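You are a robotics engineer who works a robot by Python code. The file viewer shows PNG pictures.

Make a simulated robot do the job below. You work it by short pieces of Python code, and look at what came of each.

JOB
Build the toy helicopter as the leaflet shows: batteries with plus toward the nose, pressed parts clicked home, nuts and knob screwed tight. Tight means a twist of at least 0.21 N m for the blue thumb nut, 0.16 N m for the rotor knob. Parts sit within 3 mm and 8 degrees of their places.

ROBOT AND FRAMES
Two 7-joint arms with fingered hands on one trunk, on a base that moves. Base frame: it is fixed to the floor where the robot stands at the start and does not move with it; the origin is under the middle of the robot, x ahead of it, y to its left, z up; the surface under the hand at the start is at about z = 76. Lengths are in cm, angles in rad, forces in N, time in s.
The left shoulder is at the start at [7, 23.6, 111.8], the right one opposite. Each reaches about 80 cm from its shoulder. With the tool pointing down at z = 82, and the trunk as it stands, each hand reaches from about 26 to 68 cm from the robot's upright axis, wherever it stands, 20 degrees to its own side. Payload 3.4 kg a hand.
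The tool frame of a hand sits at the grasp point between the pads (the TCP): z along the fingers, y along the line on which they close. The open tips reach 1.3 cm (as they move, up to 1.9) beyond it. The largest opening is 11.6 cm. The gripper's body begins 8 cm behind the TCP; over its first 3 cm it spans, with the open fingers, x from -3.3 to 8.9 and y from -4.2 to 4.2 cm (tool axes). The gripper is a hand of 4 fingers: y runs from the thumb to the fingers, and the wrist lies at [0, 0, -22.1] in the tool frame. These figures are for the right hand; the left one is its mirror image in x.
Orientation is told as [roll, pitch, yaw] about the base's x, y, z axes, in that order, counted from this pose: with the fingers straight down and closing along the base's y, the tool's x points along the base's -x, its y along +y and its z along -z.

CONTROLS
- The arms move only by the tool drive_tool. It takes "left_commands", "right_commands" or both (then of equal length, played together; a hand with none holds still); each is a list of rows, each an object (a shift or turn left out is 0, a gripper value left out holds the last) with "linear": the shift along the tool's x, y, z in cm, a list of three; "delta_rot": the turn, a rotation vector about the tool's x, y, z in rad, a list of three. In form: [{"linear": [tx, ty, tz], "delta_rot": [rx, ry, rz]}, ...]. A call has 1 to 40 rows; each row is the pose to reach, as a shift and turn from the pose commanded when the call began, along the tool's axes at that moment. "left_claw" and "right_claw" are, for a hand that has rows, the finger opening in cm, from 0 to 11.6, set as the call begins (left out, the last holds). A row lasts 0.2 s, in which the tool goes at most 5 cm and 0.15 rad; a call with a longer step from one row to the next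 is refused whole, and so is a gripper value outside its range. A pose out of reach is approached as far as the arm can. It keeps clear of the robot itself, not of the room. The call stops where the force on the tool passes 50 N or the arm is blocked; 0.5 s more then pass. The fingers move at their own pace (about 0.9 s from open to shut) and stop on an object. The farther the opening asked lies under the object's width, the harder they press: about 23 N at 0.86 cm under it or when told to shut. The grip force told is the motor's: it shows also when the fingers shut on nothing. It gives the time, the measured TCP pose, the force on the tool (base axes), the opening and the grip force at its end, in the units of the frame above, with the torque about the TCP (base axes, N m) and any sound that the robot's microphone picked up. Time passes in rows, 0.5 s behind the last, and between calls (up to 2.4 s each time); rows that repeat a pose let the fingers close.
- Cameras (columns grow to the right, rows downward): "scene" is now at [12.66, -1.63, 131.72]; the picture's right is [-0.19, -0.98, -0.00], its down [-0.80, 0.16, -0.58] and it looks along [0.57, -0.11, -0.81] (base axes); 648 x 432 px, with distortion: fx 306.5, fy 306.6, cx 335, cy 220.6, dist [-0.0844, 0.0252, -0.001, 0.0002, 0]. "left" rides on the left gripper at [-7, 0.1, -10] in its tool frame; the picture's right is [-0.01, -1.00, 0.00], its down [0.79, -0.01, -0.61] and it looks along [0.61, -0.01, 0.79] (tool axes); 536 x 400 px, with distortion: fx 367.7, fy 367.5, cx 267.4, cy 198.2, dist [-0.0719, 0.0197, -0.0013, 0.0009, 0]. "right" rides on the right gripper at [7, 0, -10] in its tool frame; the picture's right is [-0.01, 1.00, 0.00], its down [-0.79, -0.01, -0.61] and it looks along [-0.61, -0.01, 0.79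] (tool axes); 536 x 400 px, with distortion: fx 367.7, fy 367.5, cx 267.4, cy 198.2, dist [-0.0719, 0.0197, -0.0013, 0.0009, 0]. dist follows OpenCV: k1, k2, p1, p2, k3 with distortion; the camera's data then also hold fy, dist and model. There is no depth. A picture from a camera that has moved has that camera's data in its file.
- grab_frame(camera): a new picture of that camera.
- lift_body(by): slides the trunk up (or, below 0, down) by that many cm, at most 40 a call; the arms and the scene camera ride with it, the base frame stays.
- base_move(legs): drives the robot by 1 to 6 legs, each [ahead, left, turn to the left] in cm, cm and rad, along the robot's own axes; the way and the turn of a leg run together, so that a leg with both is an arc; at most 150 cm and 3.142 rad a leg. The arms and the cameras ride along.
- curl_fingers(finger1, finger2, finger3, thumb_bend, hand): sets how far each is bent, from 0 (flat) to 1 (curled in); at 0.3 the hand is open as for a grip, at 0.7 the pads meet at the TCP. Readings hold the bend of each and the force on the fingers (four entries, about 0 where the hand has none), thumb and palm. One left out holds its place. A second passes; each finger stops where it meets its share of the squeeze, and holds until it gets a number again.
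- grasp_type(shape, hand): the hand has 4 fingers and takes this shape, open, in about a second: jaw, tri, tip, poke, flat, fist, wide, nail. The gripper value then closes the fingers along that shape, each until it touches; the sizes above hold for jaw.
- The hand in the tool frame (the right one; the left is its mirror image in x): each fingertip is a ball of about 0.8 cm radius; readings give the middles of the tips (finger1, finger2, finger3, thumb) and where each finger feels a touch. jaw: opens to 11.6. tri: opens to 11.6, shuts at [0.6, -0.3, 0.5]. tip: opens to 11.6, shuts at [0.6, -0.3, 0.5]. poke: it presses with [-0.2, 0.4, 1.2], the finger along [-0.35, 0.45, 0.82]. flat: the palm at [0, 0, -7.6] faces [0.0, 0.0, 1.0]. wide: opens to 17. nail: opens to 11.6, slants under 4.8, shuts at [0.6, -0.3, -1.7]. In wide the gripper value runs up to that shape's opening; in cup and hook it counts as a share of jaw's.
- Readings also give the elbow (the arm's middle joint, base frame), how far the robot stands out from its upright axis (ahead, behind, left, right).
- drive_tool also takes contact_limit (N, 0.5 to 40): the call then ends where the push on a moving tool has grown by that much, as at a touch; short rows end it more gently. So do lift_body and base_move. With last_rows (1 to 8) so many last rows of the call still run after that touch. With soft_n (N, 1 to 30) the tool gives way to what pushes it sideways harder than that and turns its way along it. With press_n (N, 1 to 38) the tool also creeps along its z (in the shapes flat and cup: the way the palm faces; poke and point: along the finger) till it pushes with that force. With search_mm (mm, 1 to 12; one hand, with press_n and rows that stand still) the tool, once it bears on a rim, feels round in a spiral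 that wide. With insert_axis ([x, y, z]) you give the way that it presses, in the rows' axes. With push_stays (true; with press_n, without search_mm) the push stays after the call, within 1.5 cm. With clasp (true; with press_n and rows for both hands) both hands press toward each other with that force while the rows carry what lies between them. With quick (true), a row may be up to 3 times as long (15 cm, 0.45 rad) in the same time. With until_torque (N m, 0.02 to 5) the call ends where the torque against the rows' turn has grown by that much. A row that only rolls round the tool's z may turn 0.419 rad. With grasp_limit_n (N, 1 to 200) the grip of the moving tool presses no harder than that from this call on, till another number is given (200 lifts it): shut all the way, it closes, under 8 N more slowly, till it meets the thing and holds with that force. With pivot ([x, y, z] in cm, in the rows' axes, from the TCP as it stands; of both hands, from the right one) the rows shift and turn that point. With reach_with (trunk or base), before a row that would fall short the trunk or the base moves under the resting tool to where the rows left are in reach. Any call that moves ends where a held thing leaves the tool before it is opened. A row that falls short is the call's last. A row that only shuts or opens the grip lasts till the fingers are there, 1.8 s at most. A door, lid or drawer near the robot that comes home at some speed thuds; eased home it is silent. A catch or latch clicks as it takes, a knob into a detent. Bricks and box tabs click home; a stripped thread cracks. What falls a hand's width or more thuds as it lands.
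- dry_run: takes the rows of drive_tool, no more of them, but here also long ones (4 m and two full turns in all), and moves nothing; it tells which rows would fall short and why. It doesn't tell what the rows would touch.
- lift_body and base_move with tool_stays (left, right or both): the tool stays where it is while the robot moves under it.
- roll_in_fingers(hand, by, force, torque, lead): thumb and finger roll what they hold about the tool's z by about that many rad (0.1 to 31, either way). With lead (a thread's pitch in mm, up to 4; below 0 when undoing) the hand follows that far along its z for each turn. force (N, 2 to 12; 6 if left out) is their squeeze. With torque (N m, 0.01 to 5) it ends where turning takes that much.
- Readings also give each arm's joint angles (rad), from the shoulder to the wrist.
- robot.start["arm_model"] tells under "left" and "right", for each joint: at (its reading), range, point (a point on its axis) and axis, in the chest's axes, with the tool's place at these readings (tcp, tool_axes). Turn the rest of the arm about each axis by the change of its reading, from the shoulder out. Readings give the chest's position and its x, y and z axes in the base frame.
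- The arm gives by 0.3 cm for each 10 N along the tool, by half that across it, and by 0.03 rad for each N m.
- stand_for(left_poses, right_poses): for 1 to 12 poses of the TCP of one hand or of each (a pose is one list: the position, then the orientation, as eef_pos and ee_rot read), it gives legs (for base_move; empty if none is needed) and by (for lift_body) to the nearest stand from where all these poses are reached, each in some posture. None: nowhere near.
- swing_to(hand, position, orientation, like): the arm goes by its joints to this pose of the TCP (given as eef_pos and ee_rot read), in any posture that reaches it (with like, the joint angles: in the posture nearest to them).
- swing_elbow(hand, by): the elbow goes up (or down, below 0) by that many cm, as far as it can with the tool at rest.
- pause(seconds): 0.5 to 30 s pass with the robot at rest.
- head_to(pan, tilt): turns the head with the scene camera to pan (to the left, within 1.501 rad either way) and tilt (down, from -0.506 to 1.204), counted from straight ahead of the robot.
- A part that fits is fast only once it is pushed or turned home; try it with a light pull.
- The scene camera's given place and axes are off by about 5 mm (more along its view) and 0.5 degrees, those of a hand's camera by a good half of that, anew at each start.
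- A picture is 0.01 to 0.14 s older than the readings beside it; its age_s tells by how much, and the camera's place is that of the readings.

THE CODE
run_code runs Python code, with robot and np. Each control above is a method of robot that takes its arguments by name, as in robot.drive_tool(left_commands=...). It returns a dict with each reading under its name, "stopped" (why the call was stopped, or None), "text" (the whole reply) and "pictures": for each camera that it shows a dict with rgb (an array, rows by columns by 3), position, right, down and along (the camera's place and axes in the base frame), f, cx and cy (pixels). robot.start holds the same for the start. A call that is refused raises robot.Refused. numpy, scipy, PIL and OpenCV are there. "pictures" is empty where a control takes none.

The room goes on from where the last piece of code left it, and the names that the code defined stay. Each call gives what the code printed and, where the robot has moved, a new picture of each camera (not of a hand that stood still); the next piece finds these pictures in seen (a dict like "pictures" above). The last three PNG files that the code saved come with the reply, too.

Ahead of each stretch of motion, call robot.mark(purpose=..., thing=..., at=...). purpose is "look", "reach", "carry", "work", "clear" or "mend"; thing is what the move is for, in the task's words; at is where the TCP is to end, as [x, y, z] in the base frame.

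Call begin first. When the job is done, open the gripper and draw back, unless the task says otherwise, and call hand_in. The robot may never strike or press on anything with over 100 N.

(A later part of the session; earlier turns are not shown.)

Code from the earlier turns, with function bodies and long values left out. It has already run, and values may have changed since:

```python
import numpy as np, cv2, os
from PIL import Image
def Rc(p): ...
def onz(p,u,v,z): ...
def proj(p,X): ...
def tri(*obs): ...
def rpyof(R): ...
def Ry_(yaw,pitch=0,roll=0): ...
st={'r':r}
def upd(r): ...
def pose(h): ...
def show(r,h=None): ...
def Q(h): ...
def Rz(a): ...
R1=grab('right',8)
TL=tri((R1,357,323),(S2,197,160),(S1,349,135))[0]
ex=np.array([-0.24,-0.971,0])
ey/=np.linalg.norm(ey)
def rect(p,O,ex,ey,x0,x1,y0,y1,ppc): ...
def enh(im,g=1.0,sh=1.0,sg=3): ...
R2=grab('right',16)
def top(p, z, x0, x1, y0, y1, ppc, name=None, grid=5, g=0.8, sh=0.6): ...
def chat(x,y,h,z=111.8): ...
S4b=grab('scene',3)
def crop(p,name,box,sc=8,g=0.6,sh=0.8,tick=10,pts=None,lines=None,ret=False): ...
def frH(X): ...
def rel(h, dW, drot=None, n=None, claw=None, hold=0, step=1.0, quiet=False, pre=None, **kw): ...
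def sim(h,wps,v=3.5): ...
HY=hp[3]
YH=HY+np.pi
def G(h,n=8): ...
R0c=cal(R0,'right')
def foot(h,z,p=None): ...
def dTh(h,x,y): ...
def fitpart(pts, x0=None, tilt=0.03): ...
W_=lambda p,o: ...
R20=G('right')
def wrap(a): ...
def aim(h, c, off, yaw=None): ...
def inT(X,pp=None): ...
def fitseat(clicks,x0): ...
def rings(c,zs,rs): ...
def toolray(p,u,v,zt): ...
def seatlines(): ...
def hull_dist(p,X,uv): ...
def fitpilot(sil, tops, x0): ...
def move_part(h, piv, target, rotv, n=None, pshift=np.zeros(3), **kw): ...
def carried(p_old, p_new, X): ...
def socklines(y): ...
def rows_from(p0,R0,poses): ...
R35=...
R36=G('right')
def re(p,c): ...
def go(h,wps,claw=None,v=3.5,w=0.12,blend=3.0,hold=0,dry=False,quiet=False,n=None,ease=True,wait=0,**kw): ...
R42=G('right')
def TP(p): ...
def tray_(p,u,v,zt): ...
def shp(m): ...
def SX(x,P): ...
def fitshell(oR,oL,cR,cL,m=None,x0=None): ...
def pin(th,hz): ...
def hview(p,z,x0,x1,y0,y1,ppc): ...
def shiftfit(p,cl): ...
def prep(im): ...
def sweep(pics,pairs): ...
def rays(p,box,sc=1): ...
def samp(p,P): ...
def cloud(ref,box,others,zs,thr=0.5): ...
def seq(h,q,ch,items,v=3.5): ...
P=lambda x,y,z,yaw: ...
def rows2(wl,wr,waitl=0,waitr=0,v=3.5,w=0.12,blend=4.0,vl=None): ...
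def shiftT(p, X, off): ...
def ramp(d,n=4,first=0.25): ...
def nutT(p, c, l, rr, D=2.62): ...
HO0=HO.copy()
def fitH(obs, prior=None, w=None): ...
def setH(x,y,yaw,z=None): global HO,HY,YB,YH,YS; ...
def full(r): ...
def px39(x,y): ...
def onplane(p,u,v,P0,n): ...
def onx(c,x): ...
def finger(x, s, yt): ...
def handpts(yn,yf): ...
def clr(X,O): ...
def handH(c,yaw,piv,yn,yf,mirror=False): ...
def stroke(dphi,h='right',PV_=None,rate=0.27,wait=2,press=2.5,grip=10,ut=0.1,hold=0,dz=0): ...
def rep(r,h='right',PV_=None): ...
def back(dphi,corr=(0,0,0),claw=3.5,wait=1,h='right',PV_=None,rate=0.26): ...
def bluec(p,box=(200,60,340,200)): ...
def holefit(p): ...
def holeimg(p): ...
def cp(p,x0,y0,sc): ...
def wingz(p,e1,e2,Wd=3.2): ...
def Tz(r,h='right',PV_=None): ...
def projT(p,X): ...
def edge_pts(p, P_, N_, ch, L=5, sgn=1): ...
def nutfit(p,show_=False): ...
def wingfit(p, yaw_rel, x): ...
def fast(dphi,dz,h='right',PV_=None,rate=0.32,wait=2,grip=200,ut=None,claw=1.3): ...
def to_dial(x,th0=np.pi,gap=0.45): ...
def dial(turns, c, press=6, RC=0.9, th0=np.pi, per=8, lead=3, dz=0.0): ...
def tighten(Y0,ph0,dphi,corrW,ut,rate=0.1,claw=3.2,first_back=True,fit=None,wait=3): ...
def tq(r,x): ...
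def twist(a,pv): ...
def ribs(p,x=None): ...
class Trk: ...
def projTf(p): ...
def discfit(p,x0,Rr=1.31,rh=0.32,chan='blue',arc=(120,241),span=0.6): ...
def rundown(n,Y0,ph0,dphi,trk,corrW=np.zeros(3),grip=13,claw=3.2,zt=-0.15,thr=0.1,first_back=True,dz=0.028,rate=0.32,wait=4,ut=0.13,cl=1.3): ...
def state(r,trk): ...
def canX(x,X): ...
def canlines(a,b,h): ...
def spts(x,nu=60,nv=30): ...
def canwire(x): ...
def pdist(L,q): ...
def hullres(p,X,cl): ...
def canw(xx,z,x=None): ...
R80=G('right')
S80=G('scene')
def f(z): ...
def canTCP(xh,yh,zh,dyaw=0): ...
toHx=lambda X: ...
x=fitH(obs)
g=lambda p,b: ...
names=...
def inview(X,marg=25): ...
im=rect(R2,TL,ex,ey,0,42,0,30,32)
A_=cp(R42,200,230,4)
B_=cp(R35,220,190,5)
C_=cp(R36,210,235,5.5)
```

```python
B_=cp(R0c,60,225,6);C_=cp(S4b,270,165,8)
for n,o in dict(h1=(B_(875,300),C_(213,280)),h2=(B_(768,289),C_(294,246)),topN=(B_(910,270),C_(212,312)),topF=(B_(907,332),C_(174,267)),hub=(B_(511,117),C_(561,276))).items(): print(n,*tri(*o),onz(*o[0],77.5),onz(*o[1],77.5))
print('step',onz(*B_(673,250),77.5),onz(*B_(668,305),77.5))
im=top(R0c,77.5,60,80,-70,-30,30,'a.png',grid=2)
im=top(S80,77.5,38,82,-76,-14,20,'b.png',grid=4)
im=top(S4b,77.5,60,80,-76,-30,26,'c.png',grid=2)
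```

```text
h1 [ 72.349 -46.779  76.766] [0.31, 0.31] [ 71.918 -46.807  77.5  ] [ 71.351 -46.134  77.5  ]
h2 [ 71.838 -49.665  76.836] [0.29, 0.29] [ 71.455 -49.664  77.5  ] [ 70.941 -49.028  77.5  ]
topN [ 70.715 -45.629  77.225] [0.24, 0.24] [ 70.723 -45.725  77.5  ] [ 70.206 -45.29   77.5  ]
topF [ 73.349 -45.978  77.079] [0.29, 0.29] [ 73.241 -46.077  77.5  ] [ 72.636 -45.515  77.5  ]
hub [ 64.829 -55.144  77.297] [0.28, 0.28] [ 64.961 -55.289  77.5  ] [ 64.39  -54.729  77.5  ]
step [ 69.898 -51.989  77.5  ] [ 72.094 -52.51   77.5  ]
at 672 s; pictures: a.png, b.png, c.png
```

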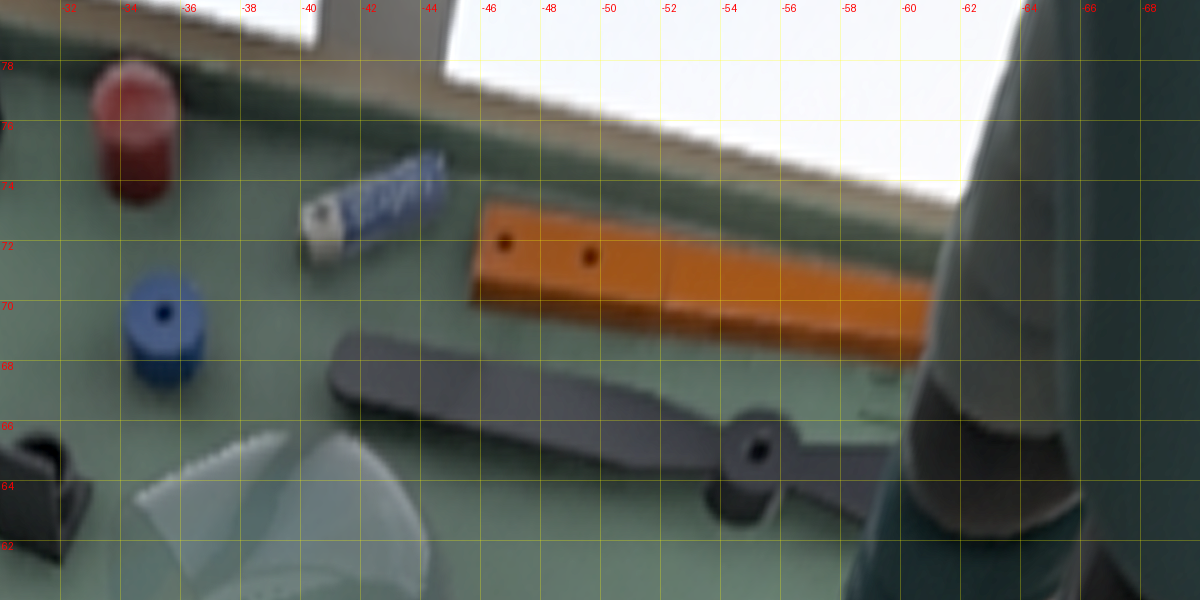

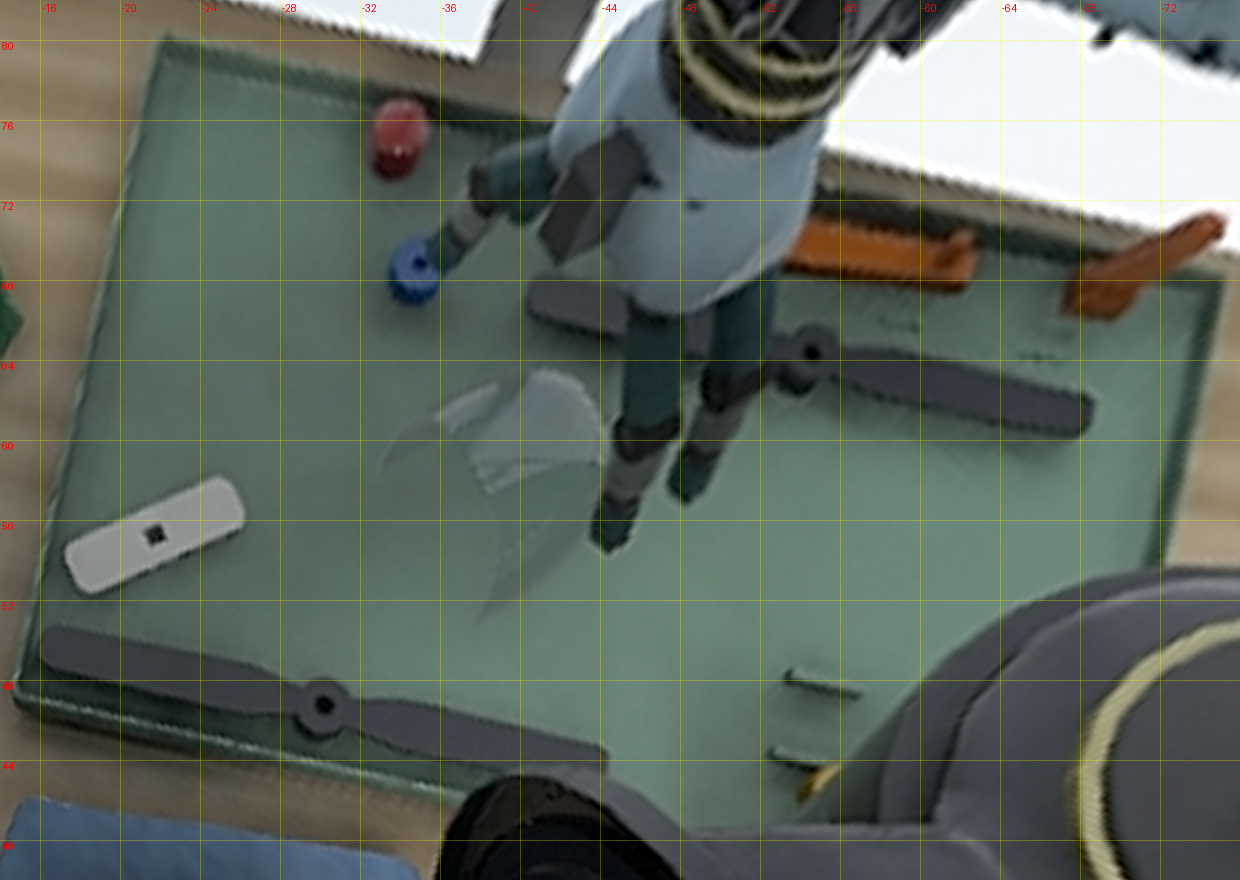

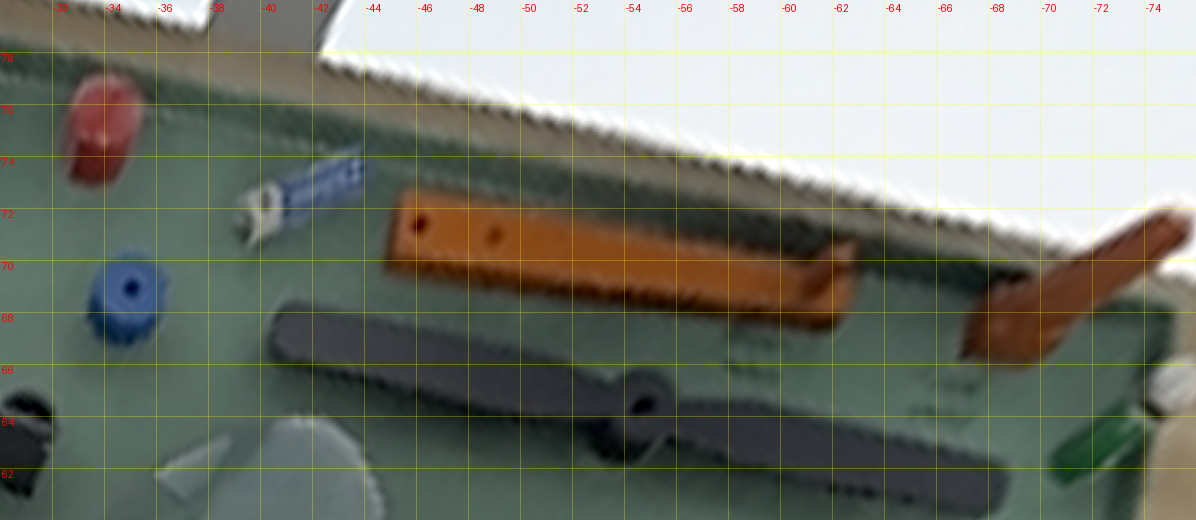

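```python
setH(x[0],x[1],x[2],HO0[2])
print(st['r']['robot x, y, heading'],[ (k,v) for k,v in st['r'].items() if k.startswith(('stands','chest','trunk'))]);print(Q('right'),Q('left'))
BH1=np.array([71.92,-46.8,77.5]);BA=1.413;bd=Rz(BA)[:,0]
chN=chat(15.2,-0.2,0.355,119.7)
for yp,yq in ((BA+np.pi,YH),(BA,YH+np.pi)):
    c=BH1-3.6*bd
    q=seq('right',Q('right'),None,[('to boom',[P(40,-1,90,YH),P(56,-24,92,(YH+yp)/2),P(c[0],c[1],86,yp),P(c[0],c[1],77.7,yp)]),('lift',[P(c[0],c[1],85,yp),P(58,-25,92,(yq+yp)/2)])])
    t=frH([-10.5,0,1.15])
    seq('right',q,chN,[('place',[P(t[0],t[1],88,yq),P(*t,yq)]),('peg',[P(*frH([-22.1,0,8]),yq),P(*frH([-22.1,0,3]),yq)])])
print([ (j['range']) for j in robot.start['arm_model']['right']['joints']] if 'joints' in robot.start['arm_model']['right'] else robot.start['arm_model']['right'].keys())
crop(R80,'a.png',(200,295,270,345),12);crop(S80,'b.png',(225,345,270,380),20);crop(R20,'c.png',(0,0,536,400),2)
```

```text
[11.62, -14.75, 0.355] [('trunk travel left (down, up)', [-70.0, 24.0]), ('stands out', [58.1, 26.3, 44.0, 30.8]), ('chest position', [11.88, -14.48, 119.4]), ('chest axes', [[0.9378, 0.3471, -0.0035], [-0.3471, 0.9378, -0.0008], [0.003, 0.0019, 1.0]])]
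[ 1.223  0.175 -1.719  1.775 -1.957  1.445  2.616] [ 1.351  0.6   -1.803  1.478 -1.728  1.197 -0.003]
to boom    err 0.0 marg 0.25 leaf 16.2 [ 1.24  1.23 -1.8   1.14 -1.43  1.03 -2.75] [ 45. -54. 115.]
lift       err 0.0 marg 0.27 leaf 16.4 [ 1.51  1.21 -1.68  2.12 -1.68  1.44  0.09] [ 46. -53. 118.]
place      err 0.0 marg 0.39 leaf 26.8 [ 1.23  0.23 -1.73  1.61 -1.92  1.35  2.42] [ 55. -14. 110.]
peg        err 0.0 marg 0.25 leaf 33.0 [ 1.26 -0.16 -1.64  0.89 -1.8   1.36  2.06] [ 51.  -4. 111.]
to boom    err 0.0 marg 0.29 leaf 15.9 [ 1.16  1.24 -1.68  1.14 -1.48  1.06  0.4 ] [ 45. -54. 115.]
lift       err 0.0 marg 0.40 leaf 16.1 [ 1.42  1.21 -1.58  2.12 -1.69  1.47  0.09] [ 46. -53. 118.]
place      err 0.0 marg 0.39 leaf 26.5 [ 1.27  0.22 -1.78  1.61 -1.88  1.32 -0.71] [ 55. -14. 111.]
peg        err 0.0 marg 0.24 leaf 33.0 [ 1.28 -0.16 -1.69  0.9  -1.75  1.34 -1.08] [ 51.  -4. 112.]
dict_keys(['at', 'range', 'point', 'axis', 'slides', 'tcp', 'tool_axes'])
at 672 s; pictures: a.png, b.png, c.png
```

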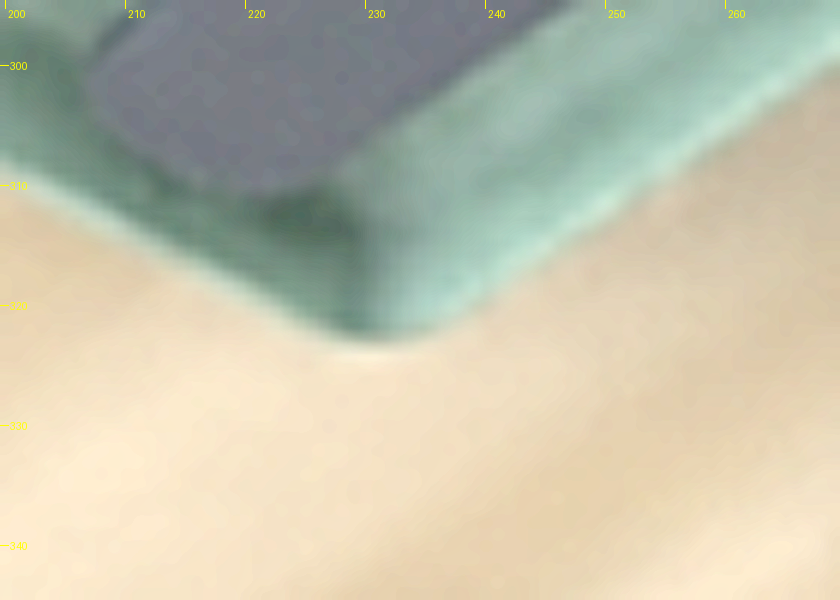

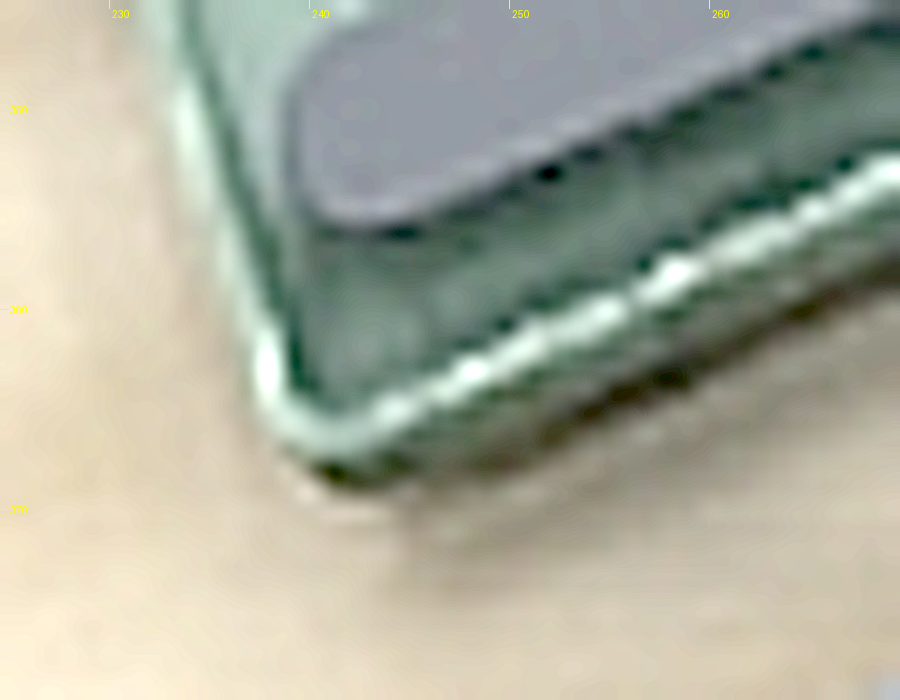

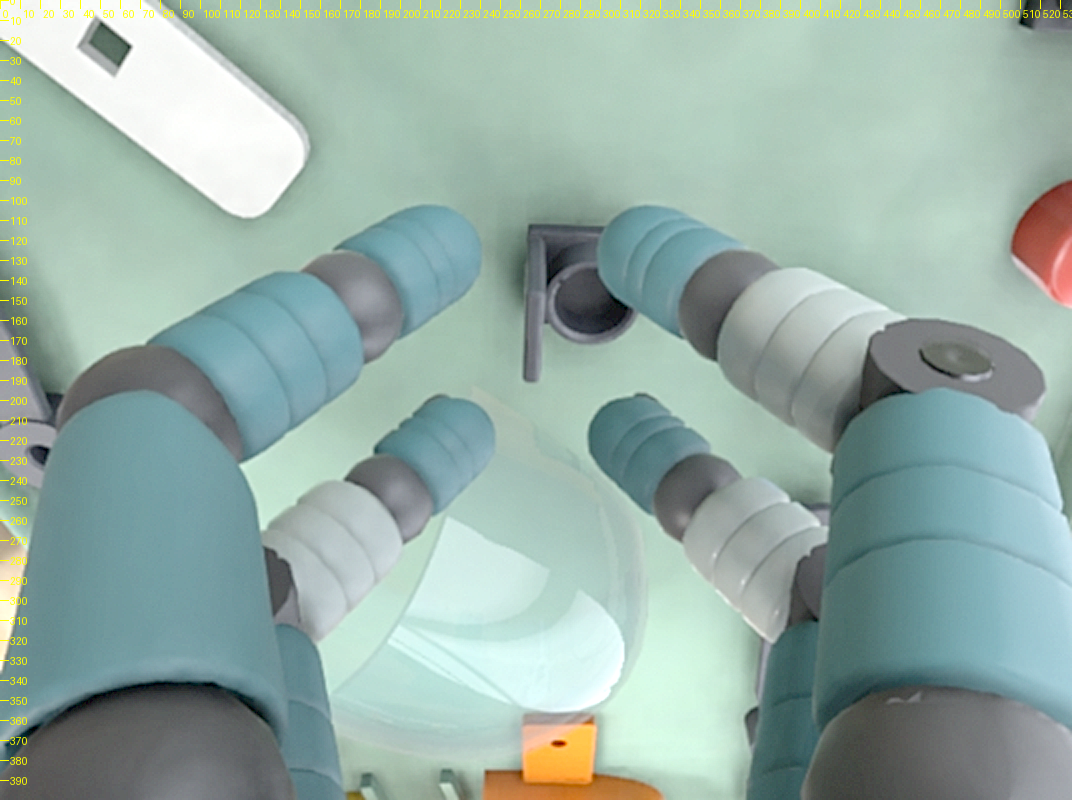

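```python
SH=np.array([15.2-11.62,-0.2+14.75,0])
YP=BA+np.pi;cB=BH1-3.6*bd;hov=np.r_[(cB+3*bd)[:2],86.0]
p_,R_=pose('right');pl,Rl=pose('left');nose=Rz(HY)[:,0]
LW=frH([-31,-1,11])
wr=[(p_+[0,0,3]+0.2*nose,R_),(p_+[0,0,8]+1.2*nose,R_),P(47,-10,92,1.5),P(58,-30,91,2.9),P(*(hov-SH),YP)]
wl=[(pl+[0,0,4],Rl),(LW-SH,Ry_(YH))]
a=rows2(wl,wr,waitl=3,waitr=2,v=3.8,w=0.14,vl=2.0);print(len(a['right_commands']))
sim('right',wr);print(robot.dry_run(**a)['text'])
```

```text
32
  maxerr 0.0 minmargin 0.02 leaf 16.5 min elbow z 110.4 end [ 1.365  1.514 -1.744  1.152 -1.419  1.221 -2.982] [ 39.68  -58.142 118.133]
every row is in reach
left fingertips at the last pose, as now bent (base frame): [[58.3, 20.3, 89.9], [55.9, 17.3, 89.9], [58.7, 15.4, 89.9], [61.0, 18.4, 89.9]]
right fingertips at the last pose, as now bent (base frame): [[73.2, -60.8, 85.4], [72.9, -64.6, 85.3], [62.9, -63.0, 85.4], [63.8, -59.3, 85.4]]
at 672 s; pictures: scene
```

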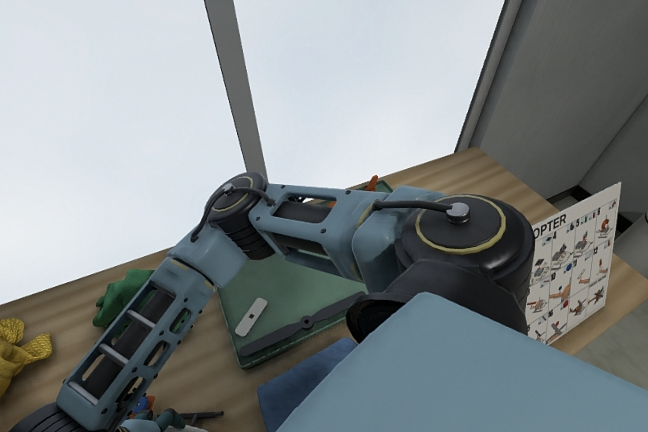

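```python
wr=[(p_+[0,0,3]+0.2*nose,R_),(p_+[0,0,8]+1.2*nose,R_),P(44,-5,92,1.25)]
a=rows2(wl,wr,waitl=3,waitr=2,v=3.0,w=0.13,vl=2.5);print(len(a['right_commands']))
robot.mark(purpose='clear',thing='clear canopy',at=[44,-5,92])
r=upd(robot.drive_tool(**a,left_claw=4.5,right_claw=10.6));show(r)
L87=G('left');R87=G('right')
robot.mark(purpose='reach',thing='orange tail boom',at=[float(cB[0]),float(cB[1]),77.7])
r=go('right',[P(58,-28,91,2.9),P(*hov,YP)],claw=3.4,v=3.8,w=0.14,blend=8)
R88=G('right');crop(L87,'a.png',(0,0,536,400),2);crop(R88,'b.png',(130,0,410,280),4)
```

```text
10
left pos [58.42, 17.95, 90.29] rot [-0.001, 0.002, 0.954] F [0.2, 0.2, 0.3] T [0.0, 0.0, -0.01] w 4.53 gf 0.0
right pos [43.8, -4.99, 92.14] rot [0.006, -0.001, 1.248] F [-0.6, -0.6, -0.5] T [-0.02, -0.01, -0.01] w 10.72 gf 0.0
  t 676.9 stopped: None ["left joints allow a turn about the tool's z of: [2.793, -3.142]", "right joints allow a turn about the tool's z of: [0.698, -5.236]"]
right pos [72.14, -47.33, 86.13] rot [-0.004, 0.002, -1.726] F [0.3, -1.0, 0.7] T [-0.03, -0.04, -0.02] w 3.3 gf 0.1
  t 683.4 stopped: None ["right joints allow a turn about the tool's z of: [5.585, -0.349]"]
at 683 s; pictures: scene, right, left, a.png, b.png
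```

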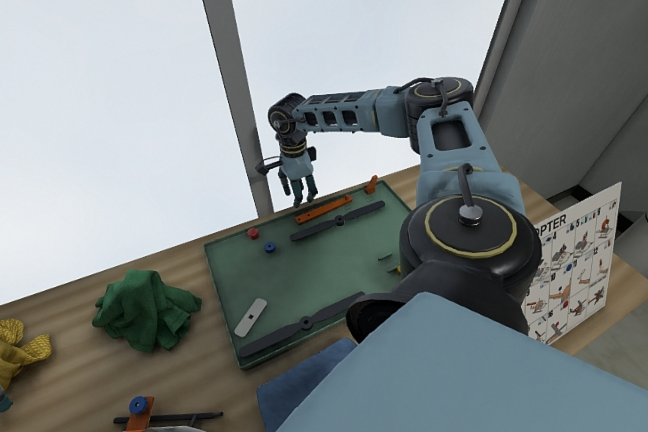

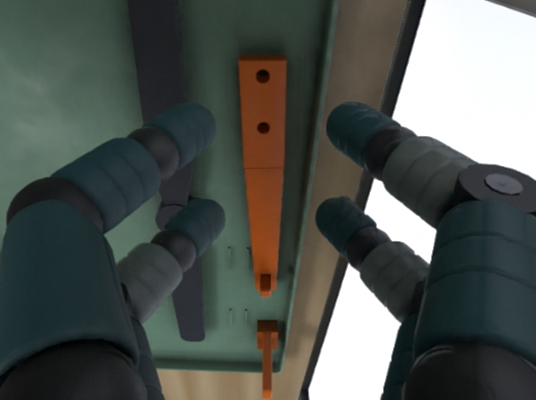

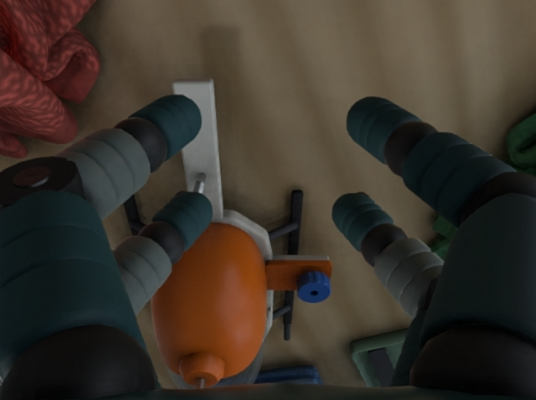

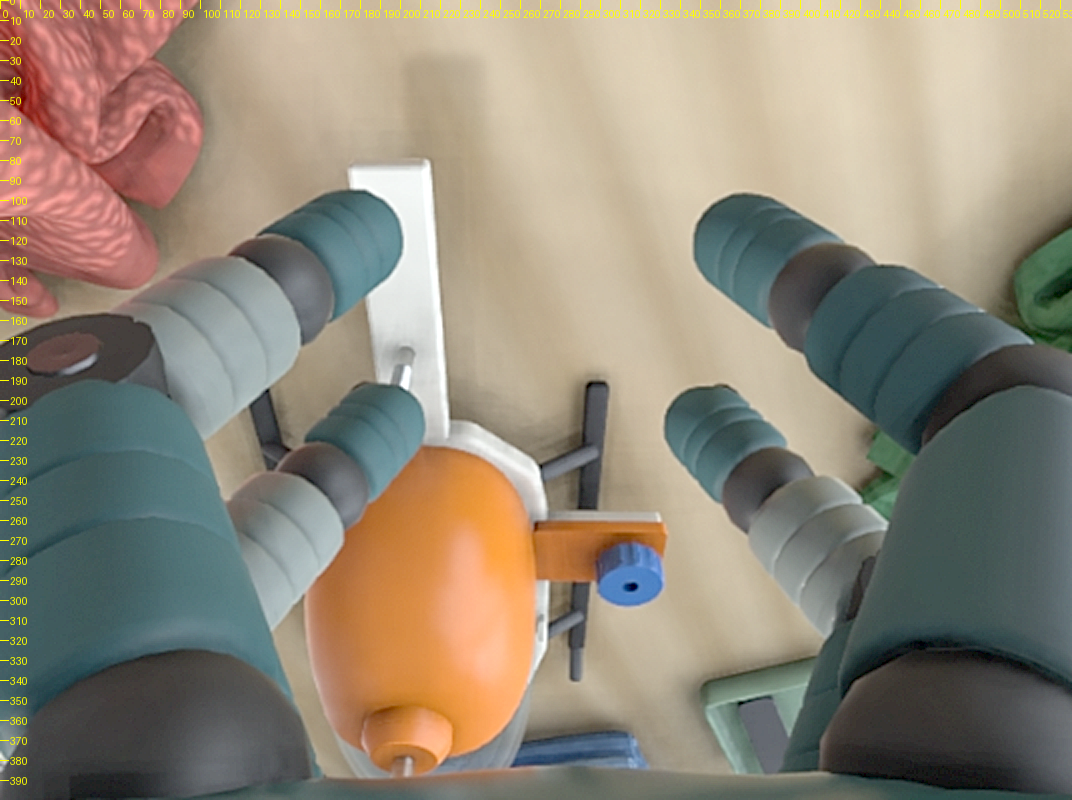

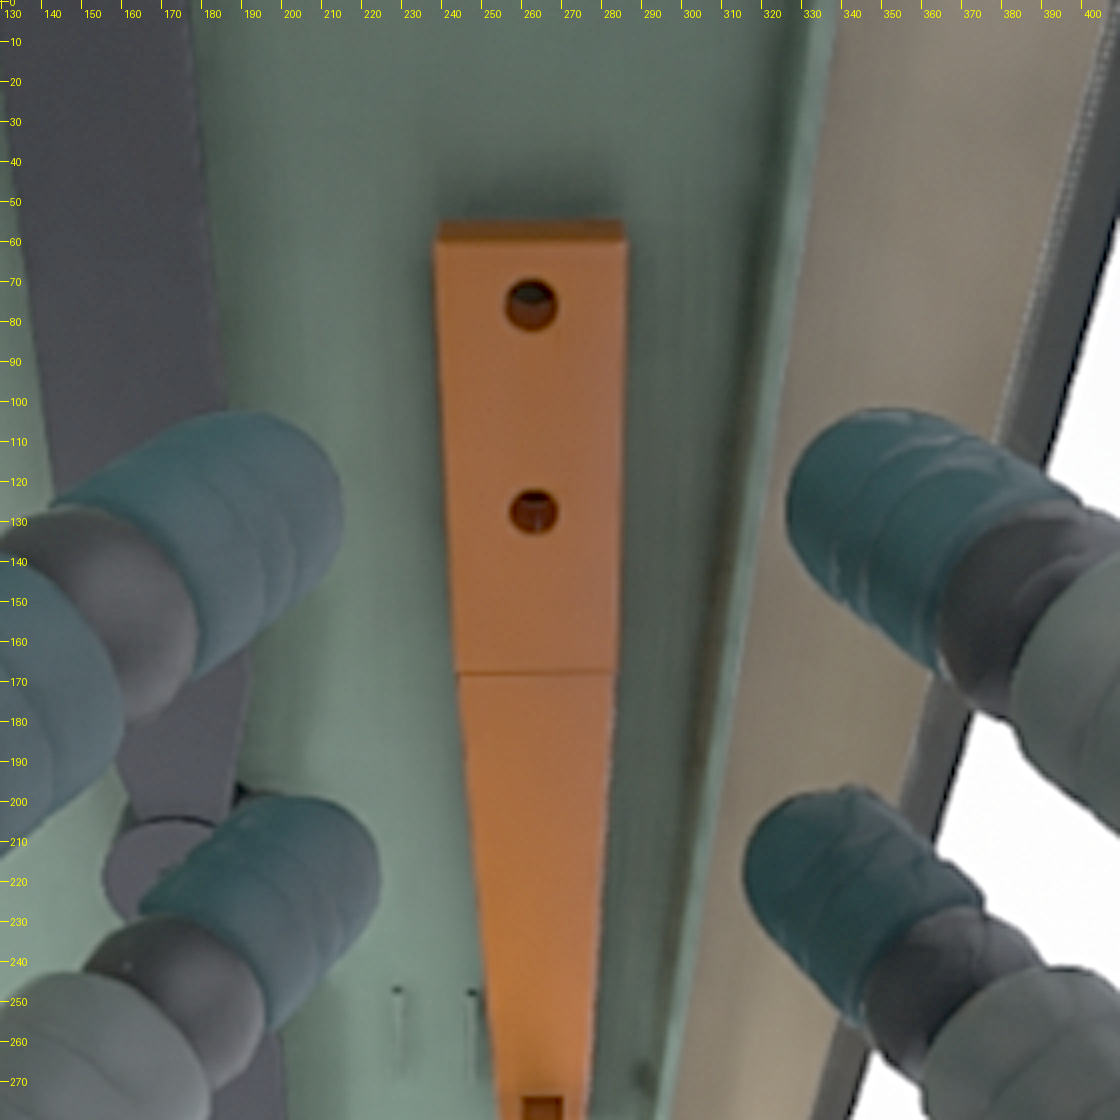

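```python
B_=cp(R88,130,0,4)
crop(R88,'a.png',(235,260,305,400),8);A_=cp(R88,235,260,8)
h1=onz(*B_(531,305),77.5);h2=onz(*B_(534,511),77.5);pg=onz(*B_(542,1098),77.5)
BA=np.arctan2(*(h1-pg)[1::-1]);toB=lambda X:(np.array(X)-h1)@Rz(BA);print(h1,BA)
for n,c,z in [('h2',(534,511),77.5),('cornerL',(435,241),77.5),('cornerR',(627,241),77.5),('floor front',(533,220),76.55),('stepL',(457,673),77.5),('stepR',(617,670),77.5),('wall',(782,300),77.7),('wall',(745,560),77.7),('wall',(712,800),77.7),('wallbase',(748,300),76.55),('wallbase',(715,560),76.55),('blade',(222,400),77.8),('blade',(250,660),77.8),('hole r',(558,305),77.5)]:
    print(n,toB(onz(*B_(*c),z)).round(2))
```

```text
[ 71.824 -46.489  77.5  ] 1.409799379146121
h2 [-2.9 -0.   0. ]
cornerL [0.82 1.19 0.  ]
cornerR [ 0.8  -1.21  0.  ]
floor front [ 0.81 -0.03 -0.95]
stepL [-5.55  1.18  0.  ]
stepR [-5.51 -1.21  0.  ]
wall [ 0.12 -3.18  0.2 ]
wall [-3.57 -2.97  0.2 ]
wall [-7.81 -2.75  0.2 ]
wallbase [-0.26 -2.9  -0.95]
wallbase [-4.18 -2.68 -0.95]
blade [-1.11  4.06  0.3 ]
blade [-5.11  4.19  0.3 ]
hole r [-0.   -0.35  0.  ]
at 683 s; pictures: a.png
```

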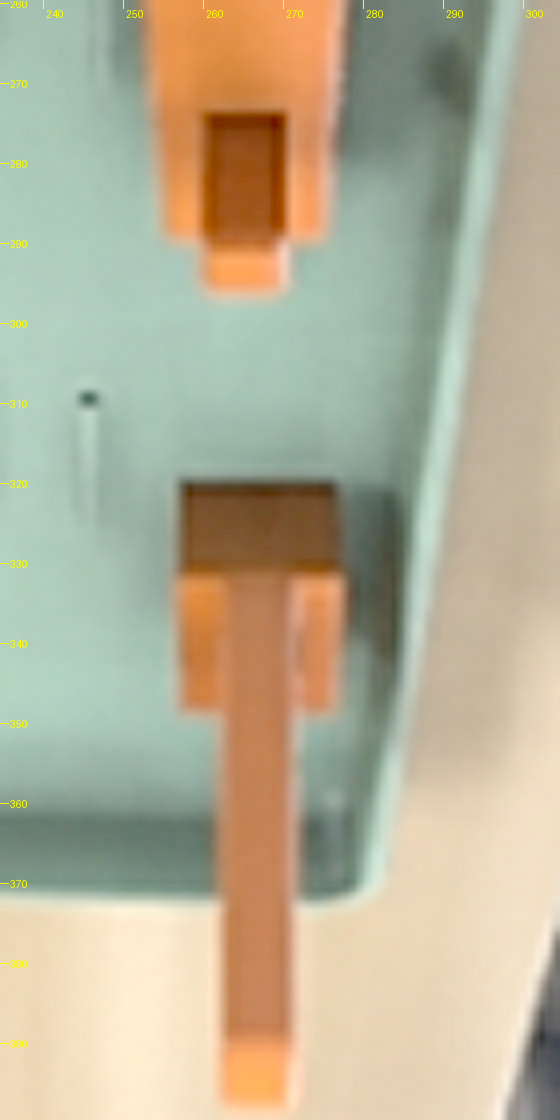

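```python
tp,tR=TP(R88);p_,R_=pose('right');off=tp-p_;print(off,rpyof(tR))
YP=BA+np.pi;tg=h1+Rz(BA)@[-3.3,0.27,0];tg[2]=76.55+1.2
tg=tg-Ry_(YP)@[0,-0.06,0]-off;print(tg)
r=go('right',[(tg+[0,0,2.6],Ry_(YP))],claw=2.8,v=2.5)
R89=G('right');crop(R89,'a.png',(130,0,410,280),4);print(r['right_fingertips'])
```

```text
[-0.05  -0.037 -0.031] [-0.001  0.004 -1.728]
[ 71.138 -49.676  77.781]
right pos [71.08, -49.69, 80.41] rot [0.003, -0.002, -1.727] F [0.6, -1.0, -0.5] T [-0.02, -0.02, -0.05] w 2.67 gf 0.1
  t 684.9 stopped: None ["right joints allow a turn about the tool's z of: [5.585, -0.349]"]
[[1.93, 2.25, 0.53], [-1.88, 2.27, 0.44], [-1.85, -2.25, 0.46], [1.85, -2.21, 0.54]]
at 685 s; pictures: scene, right, a.png
```

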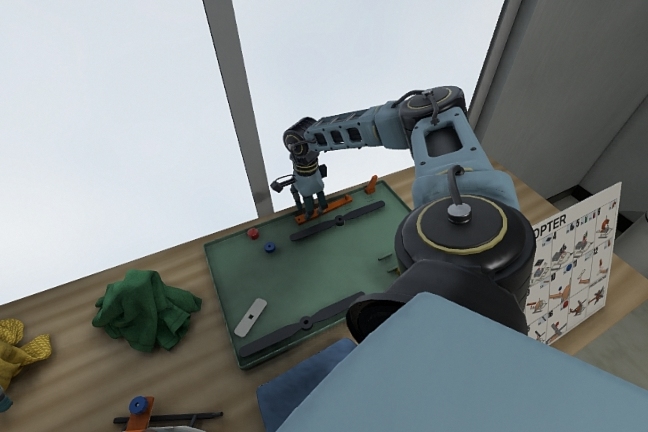

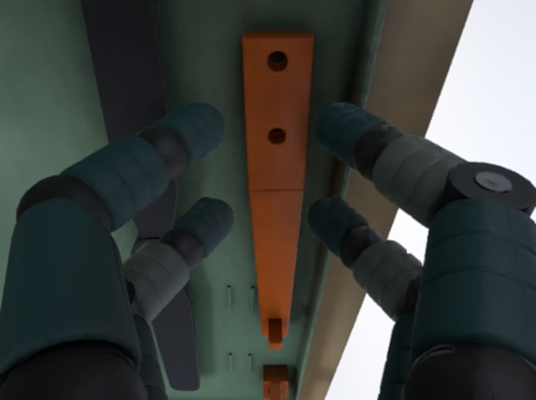

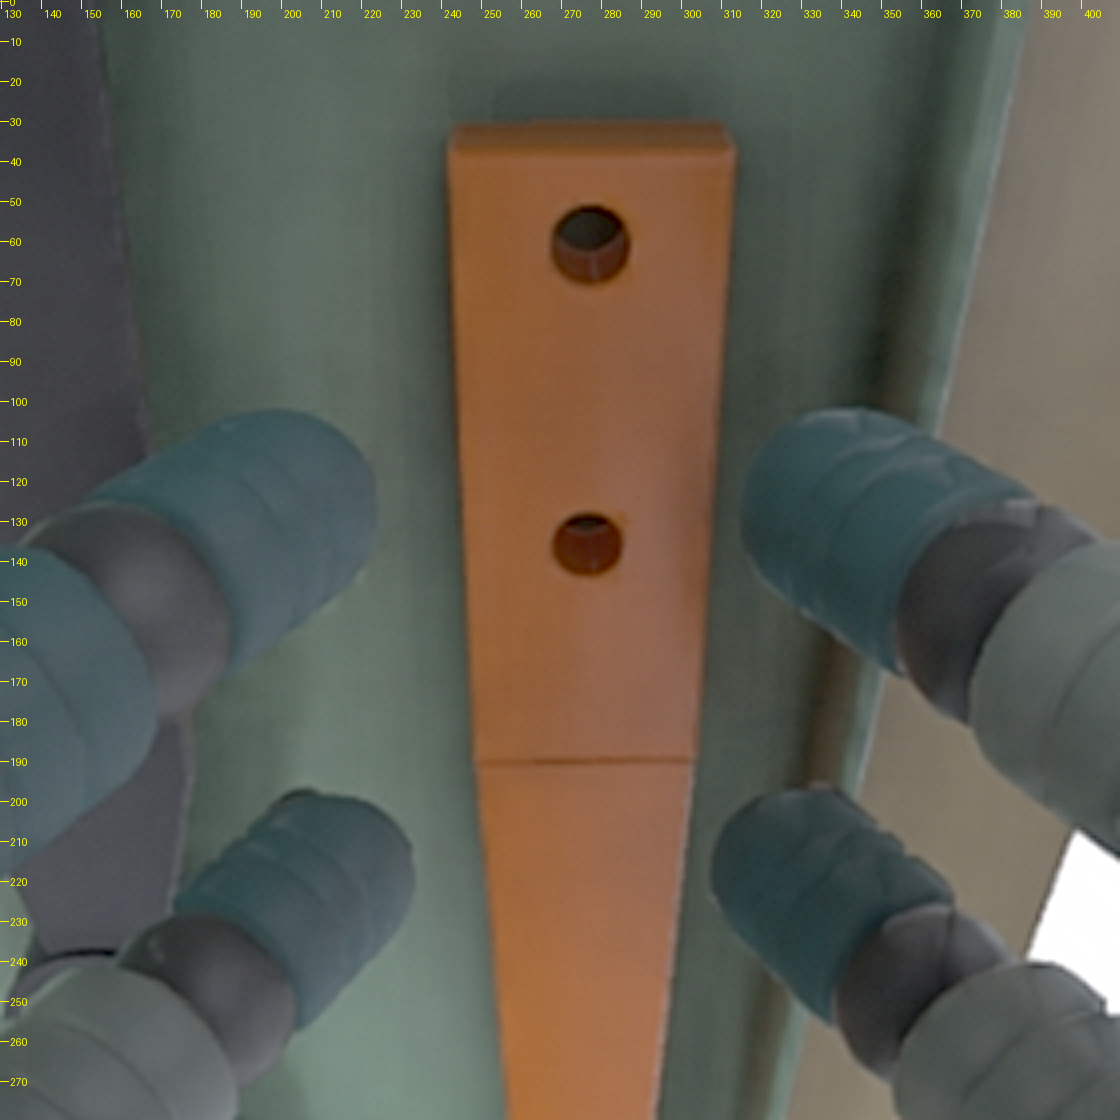

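```python
r=rel('right',[0,0,tg[2]-pose('right')[0][2]],n=6,contact_limit=2.5);print(r.get('right_touch'))
if not r['stopped'] or pose('right')[0][2]<78.0:
    r=rel('right',[0,0,0],n=3,claw=0,grasp_limit_n=10);print(r.get('right_touch'))
R90=G('right');crop(R90,'a.png',(130,0,410,280),4)
```

```text
right pos [71.11, -49.68, 78.11] rot [0.003, -0.002, -1.729] F [-1.8, 0.2, 0.7] T [0.0, 0.02, -0.03] w 2.67 gf 0.1
  t 686.8 stopped: stopped in row 6 (right hand): the force on the tool changed by as much as was asked; the commanded pose now lies on the row's line, as far along as the tool got ["right joints allow a turn about the tool's z of: [5.585, -0.175]", "stopped in row 6 (right hand): the force on the tool changed by as much as was asked; the commanded pose now lies on the row's line, as far along as the tool got"]
  tips [[1.93, 2.25, 0.53], [-1.98, 1.94, 0.38], [-1.85, -2.25, 0.46], [1.85, -2.21, 0.54]] ff [0.1, 2.0, 0.0, 0.0, 0.1, 0.0]
[None, [-1.86, 2.99, 0.18], None, None]
at 687 s; pictures: scene, right, a.png
```

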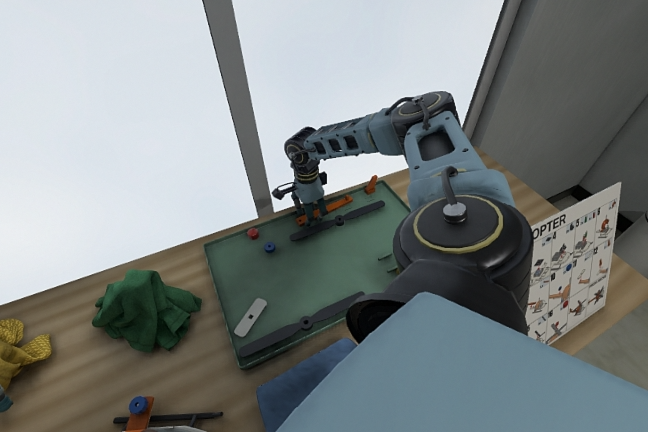

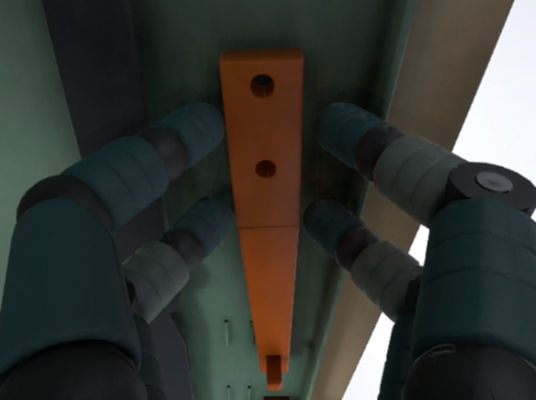

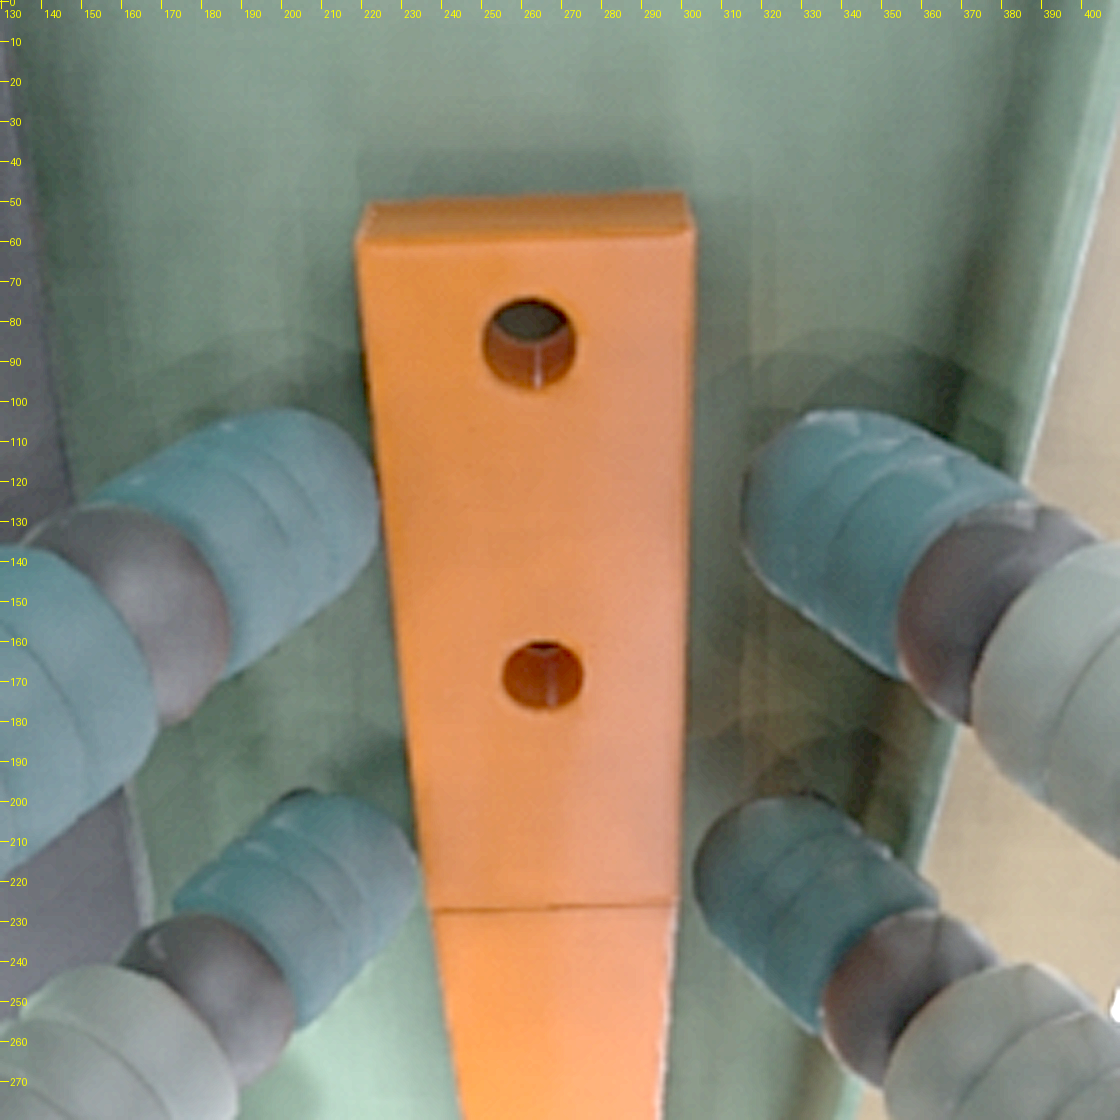

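```python
p_,R_=pose('right');d=R_@[0,-0.28,0.30]
r=rel('right',d,n=2,hold=3,claw=0,grasp_limit_n=12);print(r.get('right_touch'))
R90=G('right');crop(R90,'a.png',(190,20,350,240),5);A_=cp(R90,190,20,5);crop(R90,'b.png',(230,320,310,400),8);B_=cp(R90,230,320,8)
```

```text
right pos [71.03, -49.58, 77.86] rot [0.005, 0.0, -1.727] F [1.1, -0.7, 4.4] T [0.04, -0.02, 0.07] w 2.05 gf 11.8
  t 688.0 stopped: None ["right joints allow a turn about the tool's z of: [5.585, -0.175]"]
  tips [[1.88, 1.84, 0.38], [-1.87, 1.78, 0.43], [-1.88, -1.62, 0.43], [1.84, -1.64, 0.37]] ff [11.4, 11.5, 9.8, 0.0, 11.3, 0.0]
[[1.86, 1.28, 0.49], [-1.89, 1.28, 0.44], [-1.96, -0.99, 0.51], [1.96, -1.09, 0.44]]
at 688 s; pictures: scene, right, a.png, b.png
```

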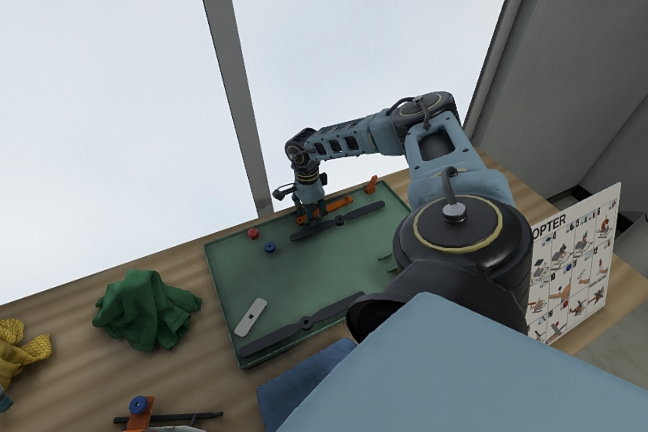

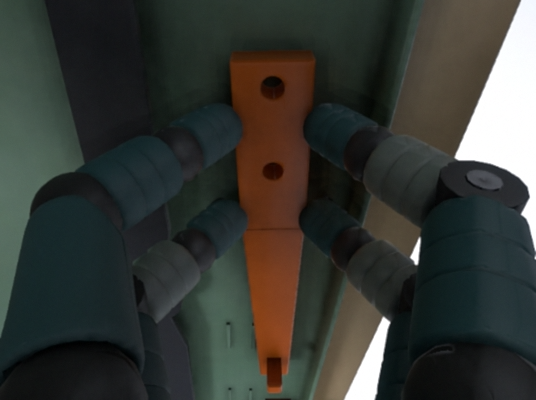

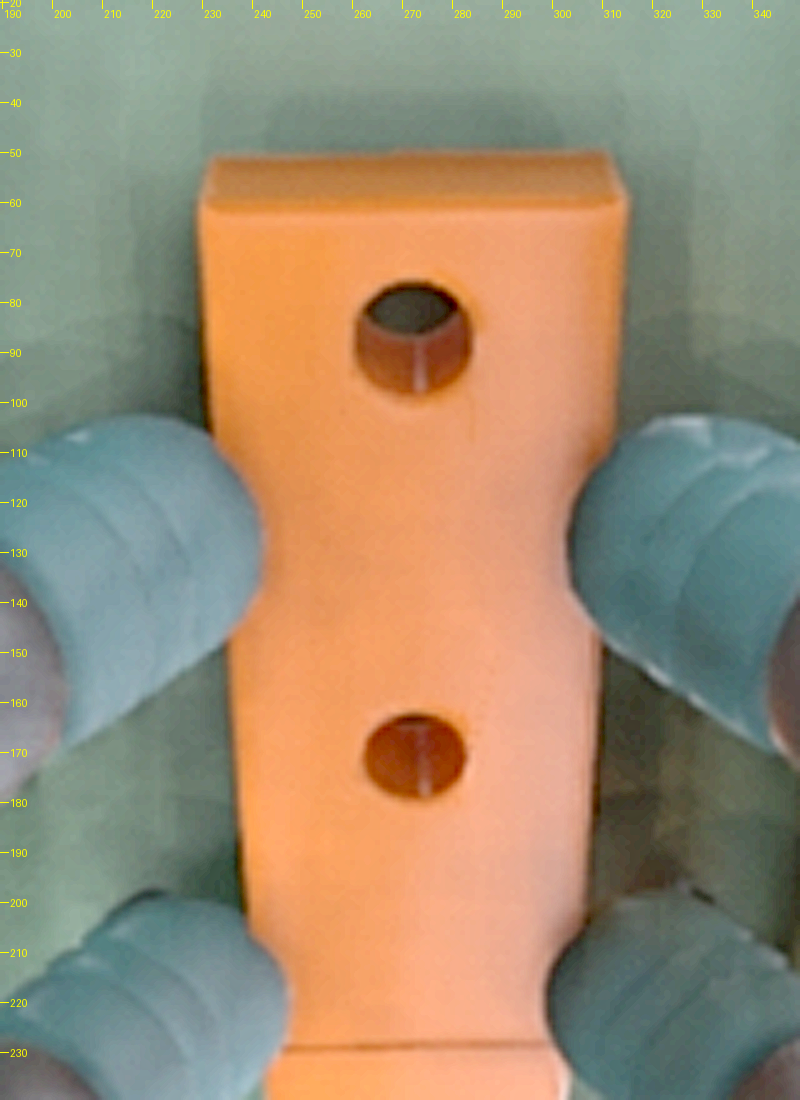

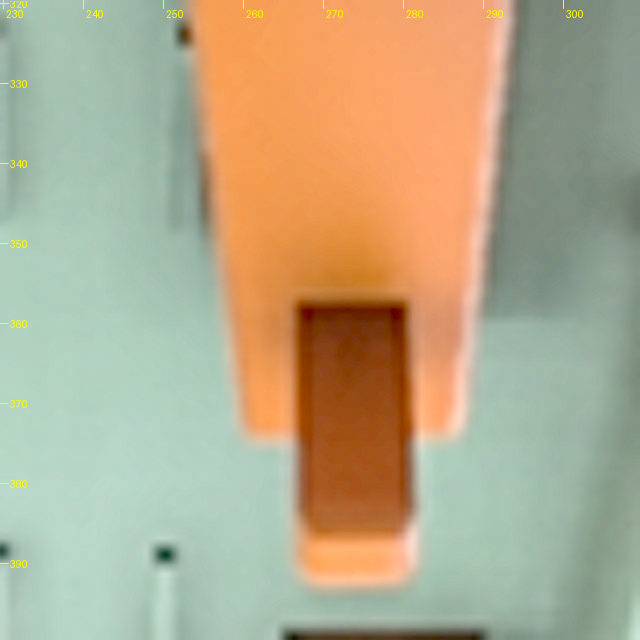

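```python
for zt in (0.2,0.3,0.4):
    a1=tray_(*A_(414,343),zt);a2=tray_(*A_(415,757),zt);pg=tray_(*B_(352,300),zt);e1=tray_(*B_(243,437),zt);e2=tray_(*B_(465,436),zt)
    print(zt,a1.round(2),a2.round(2),np.linalg.norm(a1-a2).round(3),'w',np.linalg.norm(tray_(*A_(198,207),zt)-tray_(*A_(629,203),zt)).round(3),'peg front',pg.round(2),'end',e1.round(2),e2.round(2))
print(TP(R90)[0],rpyof(TP(R90)[1]))
p_,R_=pose('right')
wps=[(p_+[0,0,2.5],R_),(p_+[-1.5,1,8],R_),P(58,-33,92,2.9)]
sim('right',wps)
robot.mark(purpose='carry',thing='orange tail boom',at=[float(v) for v in frH([-10.2,0,1.2])])
r=go('right',wps,v=3.2,w=0.13,blend=4);print(r.get('right_touch'))
R91=G('right');crop(R91,'a.png',(0,0,536,400),2)
```

```text
0.2 [3.26 0.03 0.2 ] [0.44 0.03 0.2 ] 2.827 w 2.37 peg front [-11.32   0.07   0.2 ] end [-13.19  -0.7    0.2 ] [-13.2    0.87   0.2 ]
0.3 [3.23 0.03 0.3 ] [0.37 0.03 0.3 ] 2.854 w 2.393 peg front [-11.5    0.07   0.3 ] end [-13.39  -0.71   0.3 ] [-13.39   0.87   0.3 ]
0.4 [3.19 0.03 0.4 ] [0.31 0.03 0.4 ] 2.882 w 2.416 peg front [-11.68   0.07   0.4 ] end [-13.59  -0.72   0.4 ] [-13.59   0.88   0.4 ]
[ 70.951 -49.632  77.947] [ 0.006 -0.    -1.724]
  maxerr 0.0 minmargin 0.32 leaf 15.9 min elbow z 115.4 end [ 1.415  1.476 -1.583  2.168 -1.677  1.44  -0.276] [ 40.643 -57.704 118.402]
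right pos [63.99, -41.41, 88.81] rot [0.006, 0.003, -2.522] F [0.2, -1.2, 0.5] T [0.0, 0.04, -0.02] w 0.07 gf 0.0
  t 690.6 stopped: stopped in row 11 (right hand): the held thing left the tool; the commanded pose is now the measured one ["right joints allow a turn about the tool's z of: [4.363, -1.396]", 'stopped in row 11 (right hand): the held thing left the tool; the commanded pose is now the measured one']
None
at 691 s; pictures: scene, right, a.png
```

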